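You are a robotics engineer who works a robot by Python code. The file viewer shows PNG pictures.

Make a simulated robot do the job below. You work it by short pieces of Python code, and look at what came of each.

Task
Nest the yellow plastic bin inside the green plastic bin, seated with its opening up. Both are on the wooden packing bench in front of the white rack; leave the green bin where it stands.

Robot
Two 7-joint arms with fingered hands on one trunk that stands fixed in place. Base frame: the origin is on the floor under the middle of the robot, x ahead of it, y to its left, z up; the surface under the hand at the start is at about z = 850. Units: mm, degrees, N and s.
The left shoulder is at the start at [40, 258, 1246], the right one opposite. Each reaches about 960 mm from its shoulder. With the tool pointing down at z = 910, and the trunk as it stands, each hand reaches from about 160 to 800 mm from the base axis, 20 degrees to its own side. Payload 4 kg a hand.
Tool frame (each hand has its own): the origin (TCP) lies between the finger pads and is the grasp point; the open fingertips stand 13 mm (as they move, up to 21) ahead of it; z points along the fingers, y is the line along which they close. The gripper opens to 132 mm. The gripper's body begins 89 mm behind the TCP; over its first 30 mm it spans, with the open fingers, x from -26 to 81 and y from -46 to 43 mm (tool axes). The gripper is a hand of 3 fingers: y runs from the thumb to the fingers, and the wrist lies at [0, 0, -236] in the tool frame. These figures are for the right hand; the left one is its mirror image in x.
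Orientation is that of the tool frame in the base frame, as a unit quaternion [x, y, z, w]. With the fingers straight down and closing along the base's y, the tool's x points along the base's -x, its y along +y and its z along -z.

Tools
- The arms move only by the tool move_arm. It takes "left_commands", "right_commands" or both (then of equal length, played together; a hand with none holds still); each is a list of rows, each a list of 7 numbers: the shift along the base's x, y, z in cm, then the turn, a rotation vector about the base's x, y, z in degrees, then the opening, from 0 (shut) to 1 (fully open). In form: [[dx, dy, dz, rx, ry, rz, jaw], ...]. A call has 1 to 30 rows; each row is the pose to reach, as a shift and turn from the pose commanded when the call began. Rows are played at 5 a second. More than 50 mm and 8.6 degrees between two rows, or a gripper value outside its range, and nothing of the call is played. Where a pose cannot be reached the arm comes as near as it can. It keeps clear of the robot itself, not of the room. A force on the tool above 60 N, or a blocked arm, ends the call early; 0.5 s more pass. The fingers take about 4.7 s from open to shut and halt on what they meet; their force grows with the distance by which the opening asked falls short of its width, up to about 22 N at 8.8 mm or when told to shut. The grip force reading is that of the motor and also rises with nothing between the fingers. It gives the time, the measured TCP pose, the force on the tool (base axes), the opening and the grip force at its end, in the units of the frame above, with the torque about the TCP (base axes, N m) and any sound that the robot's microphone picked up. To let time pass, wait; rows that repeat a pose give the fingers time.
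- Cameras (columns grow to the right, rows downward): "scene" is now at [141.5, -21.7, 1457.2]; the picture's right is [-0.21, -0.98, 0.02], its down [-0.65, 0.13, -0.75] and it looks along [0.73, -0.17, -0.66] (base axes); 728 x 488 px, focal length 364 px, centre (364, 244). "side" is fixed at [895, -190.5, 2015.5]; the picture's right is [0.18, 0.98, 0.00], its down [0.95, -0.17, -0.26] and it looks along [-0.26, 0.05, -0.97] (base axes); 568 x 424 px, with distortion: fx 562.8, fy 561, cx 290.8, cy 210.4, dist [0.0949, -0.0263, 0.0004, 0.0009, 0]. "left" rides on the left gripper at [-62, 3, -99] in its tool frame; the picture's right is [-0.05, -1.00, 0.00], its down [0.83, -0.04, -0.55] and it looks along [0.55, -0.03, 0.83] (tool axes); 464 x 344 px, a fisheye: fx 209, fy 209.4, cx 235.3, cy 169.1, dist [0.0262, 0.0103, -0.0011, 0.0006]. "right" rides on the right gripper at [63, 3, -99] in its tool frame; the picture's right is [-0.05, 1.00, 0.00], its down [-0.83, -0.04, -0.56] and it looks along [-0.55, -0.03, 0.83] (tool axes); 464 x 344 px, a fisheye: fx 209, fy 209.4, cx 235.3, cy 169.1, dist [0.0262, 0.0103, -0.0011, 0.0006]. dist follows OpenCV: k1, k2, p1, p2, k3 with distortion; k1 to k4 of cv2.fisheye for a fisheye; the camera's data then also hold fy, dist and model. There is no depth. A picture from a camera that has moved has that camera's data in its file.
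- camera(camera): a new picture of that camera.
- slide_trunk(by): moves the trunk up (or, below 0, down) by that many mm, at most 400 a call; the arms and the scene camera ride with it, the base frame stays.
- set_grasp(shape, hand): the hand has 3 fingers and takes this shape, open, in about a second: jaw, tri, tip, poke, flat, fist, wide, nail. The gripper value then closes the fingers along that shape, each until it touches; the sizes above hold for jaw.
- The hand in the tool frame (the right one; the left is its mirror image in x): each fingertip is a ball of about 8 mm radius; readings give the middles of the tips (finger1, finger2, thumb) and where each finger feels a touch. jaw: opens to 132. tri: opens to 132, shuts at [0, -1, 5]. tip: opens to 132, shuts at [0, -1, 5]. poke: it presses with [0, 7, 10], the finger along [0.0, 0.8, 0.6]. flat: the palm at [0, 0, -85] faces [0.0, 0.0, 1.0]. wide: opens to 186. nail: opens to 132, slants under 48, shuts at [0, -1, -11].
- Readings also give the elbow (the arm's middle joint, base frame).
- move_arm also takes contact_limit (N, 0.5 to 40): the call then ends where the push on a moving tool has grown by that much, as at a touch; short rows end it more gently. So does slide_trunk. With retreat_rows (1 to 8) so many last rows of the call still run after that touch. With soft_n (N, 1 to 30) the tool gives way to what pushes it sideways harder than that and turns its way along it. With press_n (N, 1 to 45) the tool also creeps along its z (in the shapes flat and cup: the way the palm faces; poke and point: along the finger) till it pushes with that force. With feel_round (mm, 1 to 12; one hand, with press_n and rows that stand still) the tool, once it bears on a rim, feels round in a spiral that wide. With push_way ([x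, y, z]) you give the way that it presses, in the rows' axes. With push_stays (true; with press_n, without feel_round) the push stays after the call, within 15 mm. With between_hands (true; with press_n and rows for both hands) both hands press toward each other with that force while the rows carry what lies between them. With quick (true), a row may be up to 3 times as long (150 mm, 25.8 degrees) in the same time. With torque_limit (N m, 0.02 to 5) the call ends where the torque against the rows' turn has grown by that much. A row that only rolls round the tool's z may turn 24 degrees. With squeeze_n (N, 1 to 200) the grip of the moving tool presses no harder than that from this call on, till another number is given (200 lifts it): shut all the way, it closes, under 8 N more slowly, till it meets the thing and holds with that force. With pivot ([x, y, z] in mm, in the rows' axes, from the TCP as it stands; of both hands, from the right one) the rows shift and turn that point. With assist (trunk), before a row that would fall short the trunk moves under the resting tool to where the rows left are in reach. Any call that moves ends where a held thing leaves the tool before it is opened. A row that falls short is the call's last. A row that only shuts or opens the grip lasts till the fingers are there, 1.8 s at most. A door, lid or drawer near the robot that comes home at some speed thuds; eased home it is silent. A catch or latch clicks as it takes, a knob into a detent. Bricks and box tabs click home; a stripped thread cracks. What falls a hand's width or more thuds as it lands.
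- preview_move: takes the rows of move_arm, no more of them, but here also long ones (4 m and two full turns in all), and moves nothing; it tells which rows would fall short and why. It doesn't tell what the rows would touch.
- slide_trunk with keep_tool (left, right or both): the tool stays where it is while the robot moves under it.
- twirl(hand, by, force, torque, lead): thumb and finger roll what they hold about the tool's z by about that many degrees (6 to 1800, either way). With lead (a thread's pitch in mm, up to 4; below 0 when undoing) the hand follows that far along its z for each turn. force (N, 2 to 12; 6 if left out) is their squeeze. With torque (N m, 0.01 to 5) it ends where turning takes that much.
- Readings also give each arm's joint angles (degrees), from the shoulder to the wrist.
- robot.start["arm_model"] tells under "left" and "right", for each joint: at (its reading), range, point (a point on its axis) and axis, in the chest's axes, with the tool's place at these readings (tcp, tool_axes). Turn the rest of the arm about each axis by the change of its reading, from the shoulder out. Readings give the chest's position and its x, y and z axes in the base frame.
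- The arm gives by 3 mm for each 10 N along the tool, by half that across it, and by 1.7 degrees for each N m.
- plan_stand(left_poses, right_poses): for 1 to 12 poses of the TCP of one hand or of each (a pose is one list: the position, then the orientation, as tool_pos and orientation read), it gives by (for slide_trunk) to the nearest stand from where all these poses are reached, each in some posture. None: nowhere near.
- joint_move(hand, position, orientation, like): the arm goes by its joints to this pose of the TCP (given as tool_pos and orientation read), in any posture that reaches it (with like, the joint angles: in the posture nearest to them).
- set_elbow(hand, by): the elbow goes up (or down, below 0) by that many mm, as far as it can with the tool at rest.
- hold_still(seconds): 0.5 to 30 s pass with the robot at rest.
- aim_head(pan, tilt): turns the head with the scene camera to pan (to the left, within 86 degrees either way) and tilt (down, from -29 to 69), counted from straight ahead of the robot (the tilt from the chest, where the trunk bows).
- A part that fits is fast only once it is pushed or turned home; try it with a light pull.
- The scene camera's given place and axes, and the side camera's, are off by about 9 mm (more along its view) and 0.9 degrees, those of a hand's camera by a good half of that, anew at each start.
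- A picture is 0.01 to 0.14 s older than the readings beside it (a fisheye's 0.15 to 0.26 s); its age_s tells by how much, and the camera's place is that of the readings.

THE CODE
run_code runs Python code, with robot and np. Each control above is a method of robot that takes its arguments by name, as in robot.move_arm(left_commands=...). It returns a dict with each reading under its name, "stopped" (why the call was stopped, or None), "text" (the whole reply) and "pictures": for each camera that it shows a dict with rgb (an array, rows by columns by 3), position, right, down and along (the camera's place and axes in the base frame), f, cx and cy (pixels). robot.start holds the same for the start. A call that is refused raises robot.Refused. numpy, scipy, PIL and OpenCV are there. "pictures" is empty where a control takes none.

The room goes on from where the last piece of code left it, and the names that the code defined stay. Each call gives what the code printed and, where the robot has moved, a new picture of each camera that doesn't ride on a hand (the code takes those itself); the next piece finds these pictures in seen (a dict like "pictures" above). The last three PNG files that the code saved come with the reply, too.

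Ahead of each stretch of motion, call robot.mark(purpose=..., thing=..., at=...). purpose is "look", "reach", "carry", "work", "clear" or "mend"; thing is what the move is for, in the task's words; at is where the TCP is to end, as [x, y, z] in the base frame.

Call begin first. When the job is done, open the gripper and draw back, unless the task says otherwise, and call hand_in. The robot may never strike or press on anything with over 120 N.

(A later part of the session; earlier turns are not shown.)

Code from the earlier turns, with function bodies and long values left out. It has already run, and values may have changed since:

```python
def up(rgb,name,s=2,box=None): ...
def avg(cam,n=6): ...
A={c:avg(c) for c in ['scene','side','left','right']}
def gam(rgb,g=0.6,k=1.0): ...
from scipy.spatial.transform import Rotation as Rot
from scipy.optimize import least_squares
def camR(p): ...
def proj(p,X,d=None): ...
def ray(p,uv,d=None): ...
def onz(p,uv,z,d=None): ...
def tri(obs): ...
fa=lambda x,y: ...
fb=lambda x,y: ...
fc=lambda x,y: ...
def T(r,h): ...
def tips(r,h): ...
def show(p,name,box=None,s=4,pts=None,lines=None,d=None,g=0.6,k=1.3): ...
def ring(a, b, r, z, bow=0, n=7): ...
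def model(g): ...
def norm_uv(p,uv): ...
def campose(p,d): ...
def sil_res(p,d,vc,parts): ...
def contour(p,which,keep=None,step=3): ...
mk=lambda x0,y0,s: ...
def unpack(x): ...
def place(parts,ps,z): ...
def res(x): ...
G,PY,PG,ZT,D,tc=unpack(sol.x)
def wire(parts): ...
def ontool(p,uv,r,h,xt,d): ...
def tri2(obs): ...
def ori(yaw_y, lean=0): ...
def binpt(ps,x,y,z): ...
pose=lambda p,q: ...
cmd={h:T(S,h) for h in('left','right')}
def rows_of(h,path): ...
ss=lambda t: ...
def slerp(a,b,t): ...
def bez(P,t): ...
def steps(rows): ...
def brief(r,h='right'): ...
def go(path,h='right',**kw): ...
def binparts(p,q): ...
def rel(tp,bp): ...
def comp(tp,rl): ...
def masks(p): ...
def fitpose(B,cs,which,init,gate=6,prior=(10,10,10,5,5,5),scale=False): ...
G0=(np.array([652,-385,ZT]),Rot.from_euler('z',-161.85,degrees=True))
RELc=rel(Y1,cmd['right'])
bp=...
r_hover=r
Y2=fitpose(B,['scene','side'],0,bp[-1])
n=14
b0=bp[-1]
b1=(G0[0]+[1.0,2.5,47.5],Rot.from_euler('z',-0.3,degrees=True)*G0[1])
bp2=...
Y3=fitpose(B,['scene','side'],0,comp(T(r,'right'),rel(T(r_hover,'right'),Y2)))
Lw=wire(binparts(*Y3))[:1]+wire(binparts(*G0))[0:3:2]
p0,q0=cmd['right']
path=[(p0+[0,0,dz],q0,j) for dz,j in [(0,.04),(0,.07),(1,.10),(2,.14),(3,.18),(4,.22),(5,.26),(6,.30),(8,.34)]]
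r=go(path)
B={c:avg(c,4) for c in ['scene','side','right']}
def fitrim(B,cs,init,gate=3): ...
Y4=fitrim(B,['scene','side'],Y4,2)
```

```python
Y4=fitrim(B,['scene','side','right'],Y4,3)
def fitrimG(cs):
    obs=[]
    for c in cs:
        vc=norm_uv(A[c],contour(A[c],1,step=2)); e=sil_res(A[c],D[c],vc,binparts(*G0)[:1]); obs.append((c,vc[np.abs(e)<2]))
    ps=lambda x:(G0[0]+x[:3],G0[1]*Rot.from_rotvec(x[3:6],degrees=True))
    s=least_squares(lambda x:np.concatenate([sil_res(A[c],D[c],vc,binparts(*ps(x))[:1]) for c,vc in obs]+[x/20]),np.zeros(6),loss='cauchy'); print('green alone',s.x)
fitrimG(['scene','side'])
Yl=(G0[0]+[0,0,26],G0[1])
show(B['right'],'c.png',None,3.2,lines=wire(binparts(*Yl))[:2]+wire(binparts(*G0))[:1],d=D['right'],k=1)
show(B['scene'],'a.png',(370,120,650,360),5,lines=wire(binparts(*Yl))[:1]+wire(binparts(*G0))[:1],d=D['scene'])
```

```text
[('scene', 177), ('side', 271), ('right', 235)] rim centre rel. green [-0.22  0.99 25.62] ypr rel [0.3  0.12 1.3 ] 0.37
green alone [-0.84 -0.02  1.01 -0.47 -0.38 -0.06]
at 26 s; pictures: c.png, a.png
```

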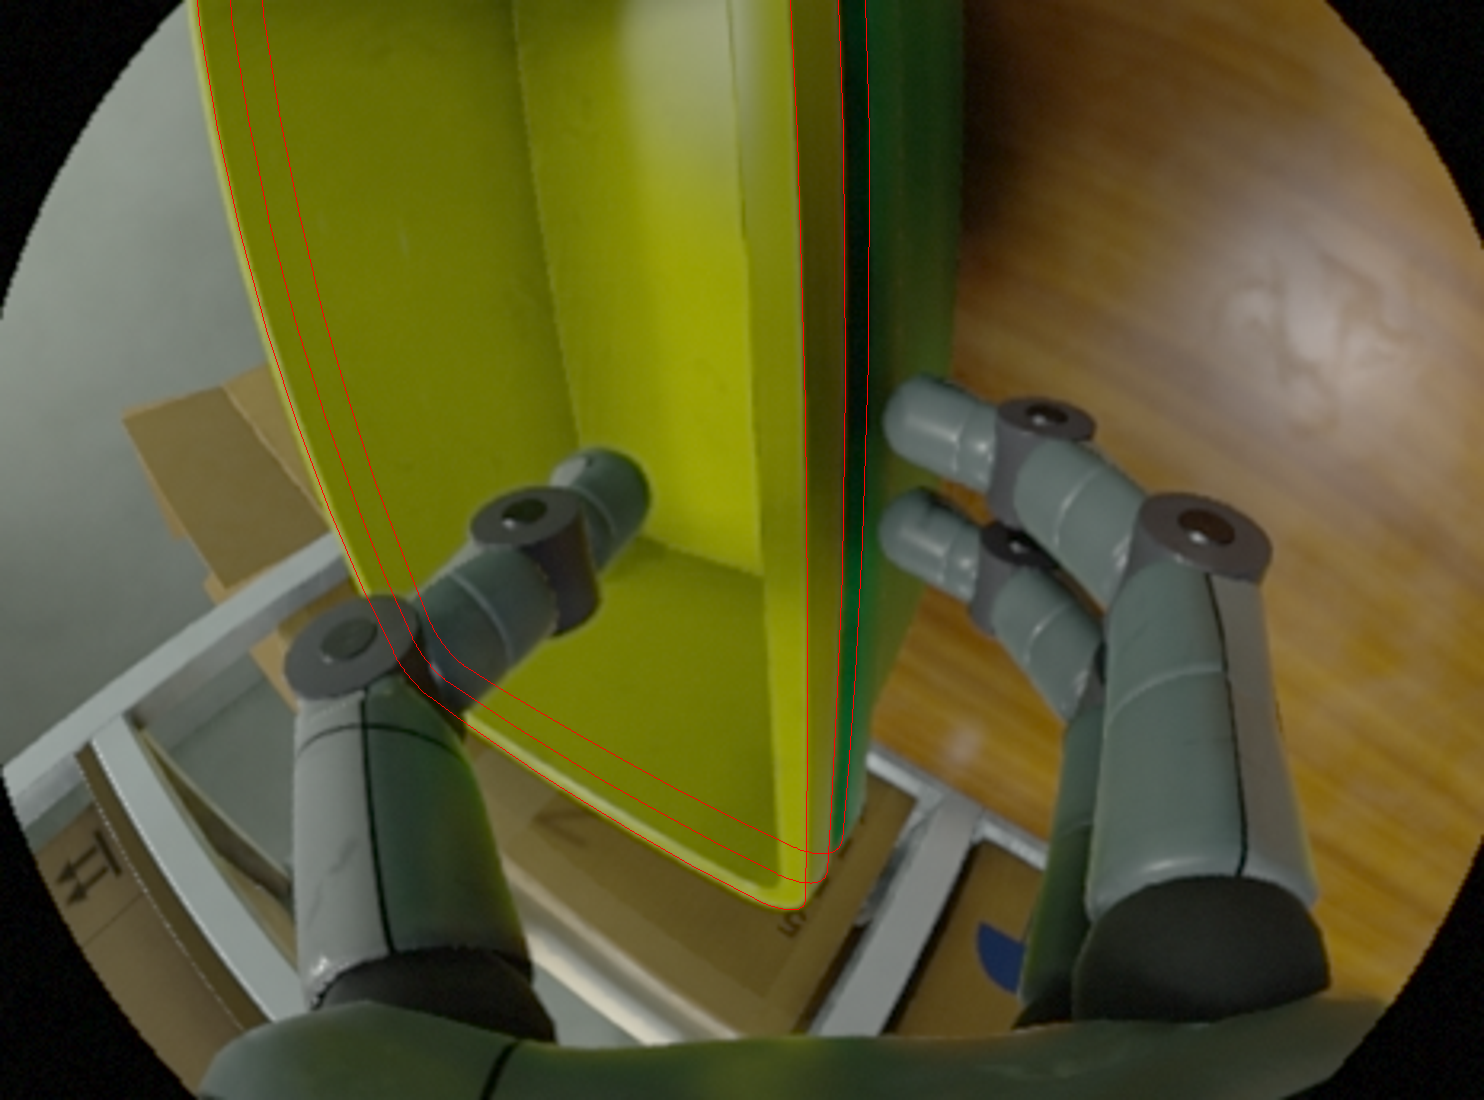

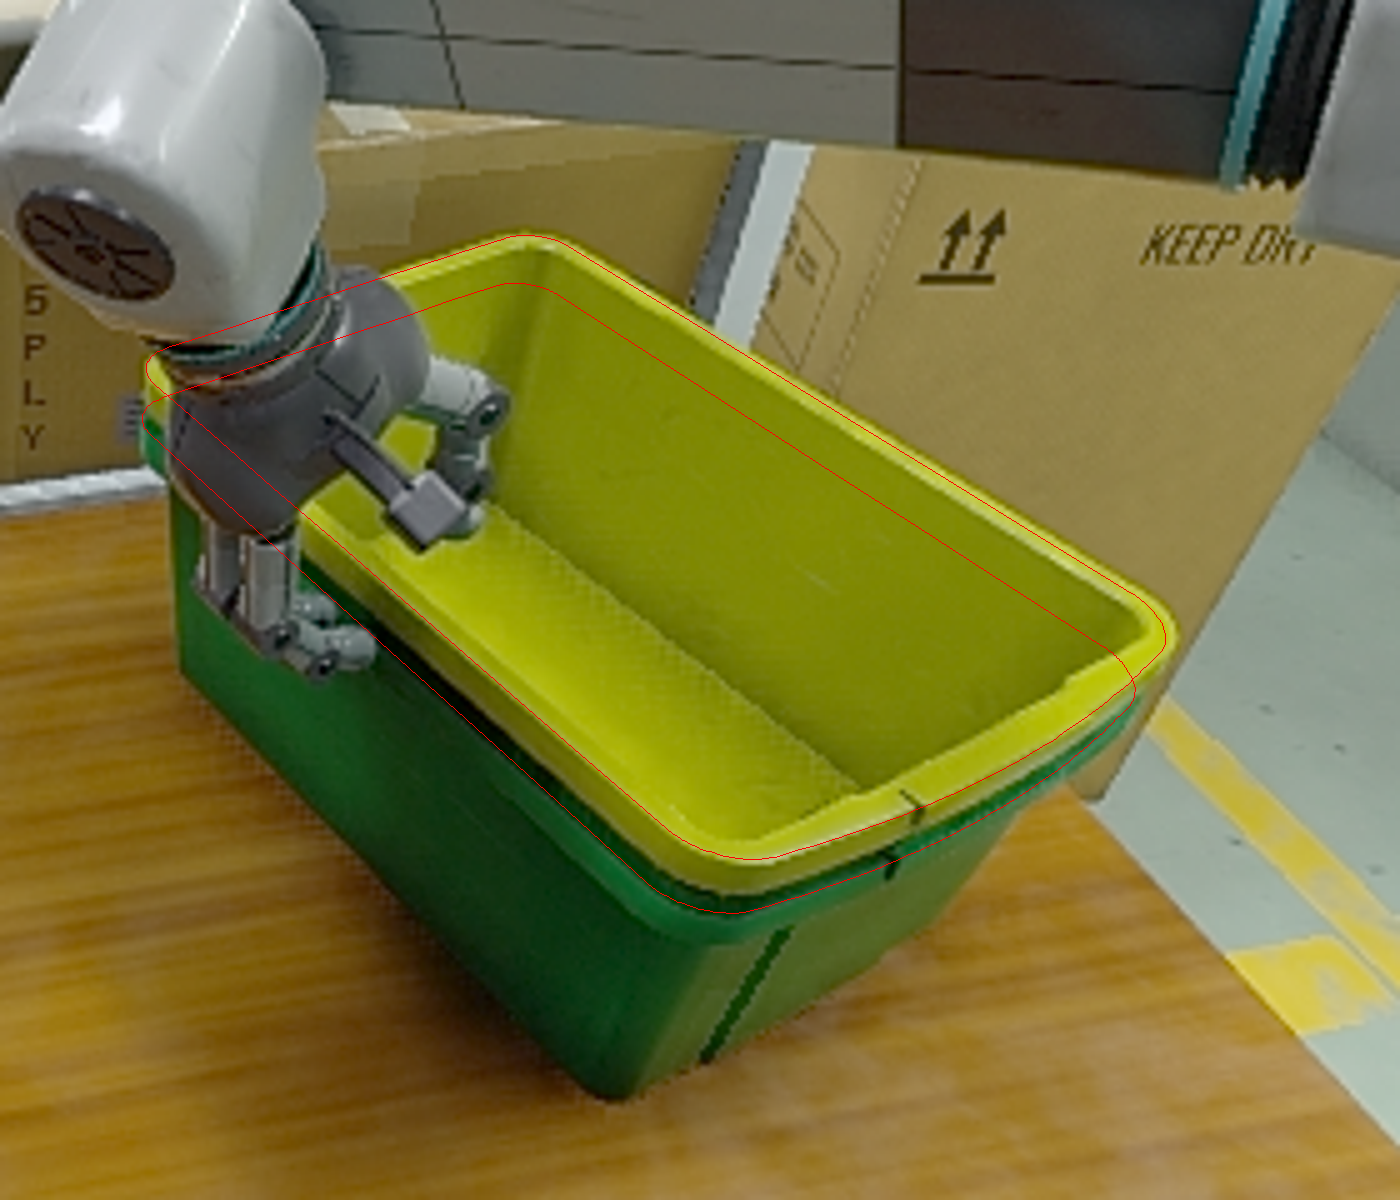

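```python
p0,q0=cmd['right']; pe=np.array([540,-245,1215.]); n=15
path=[(bez([p0,p0+[-4,12,120],pe],ss(t)),q0,0.34+0.66*t) for t in np.arange(1,n+1)/n]
robot.mark(purpose='clear',thing='yellow plastic bin',at=[float(v) for v in pe])
r=go(path)
B={c:avg(c,4) for c in ['scene','side','right']}
Y5=fitrim(B,['scene','side','right'],Y4,3)
show(B['scene'],'a.png',(370,120,650,360),5,lines=wire(binparts(*G0))[2:3],d=D['scene'])
show(B['right'],'c.png',None,3.2,d=D['right'],k=1)
```

```text
time: 29.0
right_tool_pos: [538.4, -244.3, 1217.8]
right_orientation: [-0.148, 0.95, -0.269, 0.045]
right_wrist_force: [0.5, 0.4, 0.6]
right_moment: [-0.02, -0.03, 0.02]
right_opening: 132.0
right_grasp_force: 0.0
right_shape: jaw
right_fingertips: [[12.7, 74.2, 4.8], [-12.0, 74.3, 5.0], [-0.1, -75.3, 4.7]]
right_joint angles: [136.2, 34.7, -115.0, 90.7, -85.5, 105.8, 116.8]
right_elbow: [271.2, -429.8, 1426.0]
right joints allow a turn about the tool's z of: [50.0, -280.0]
chest position: [5.0, 1.5, 1247.9]
[('scene', 210), ('side', 279), ('right', 265)] rim centre rel. green [ 0.53  0.77 26.15] ypr rel [-0.32 -0.3   1.33] 0.5
at 29 s; pictures: scene, side, a.png, c.png
```

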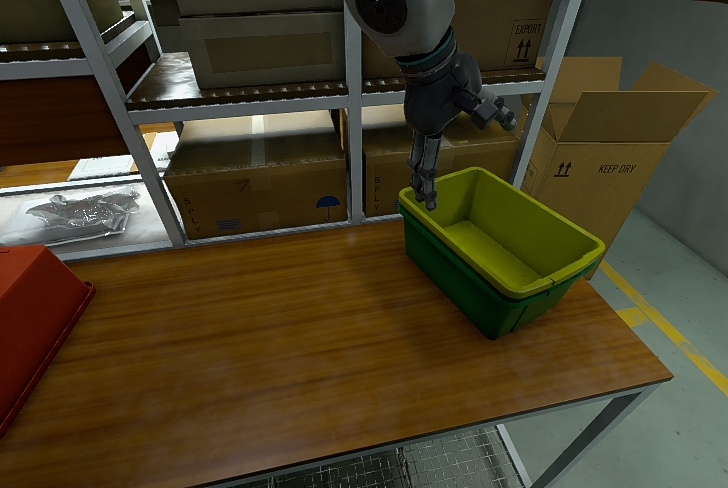

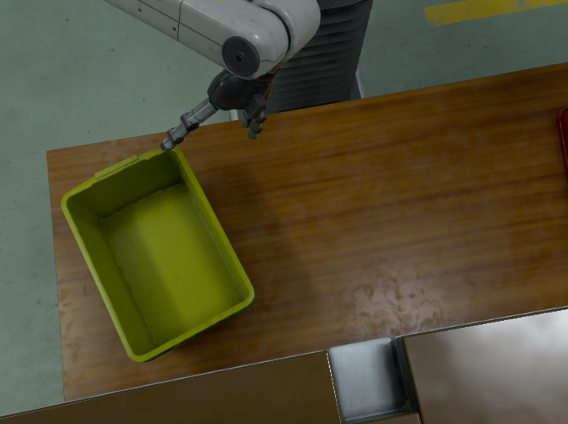

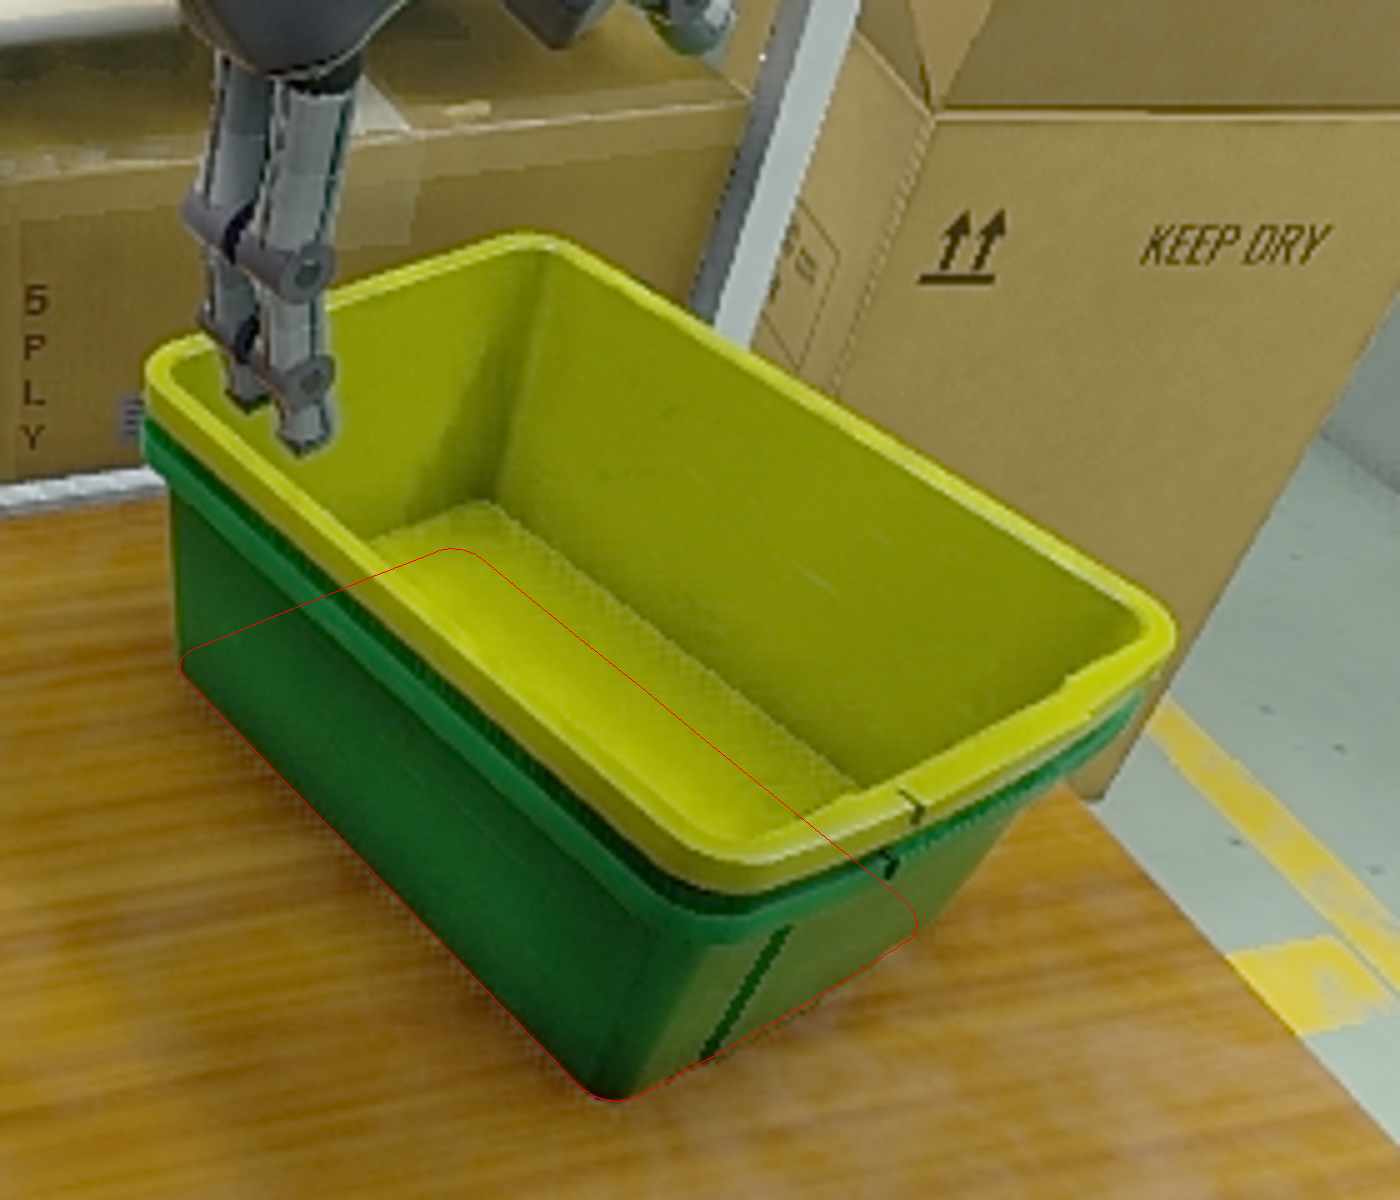

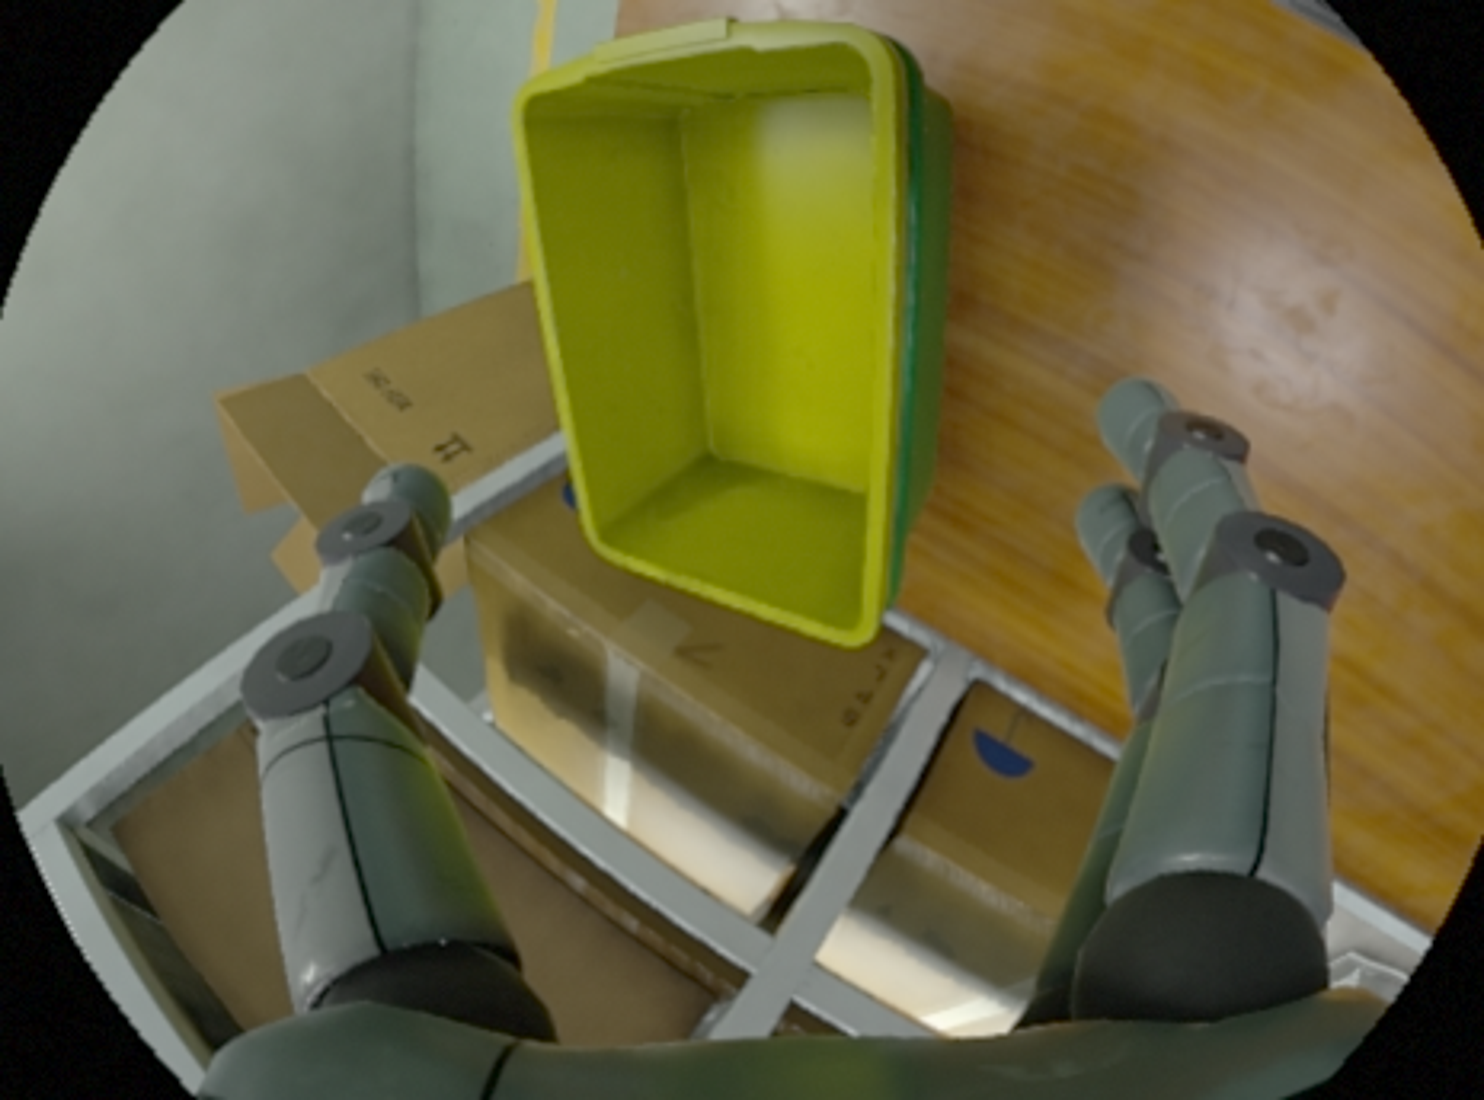

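Request:
hand_in()

```text
Handed in.
```

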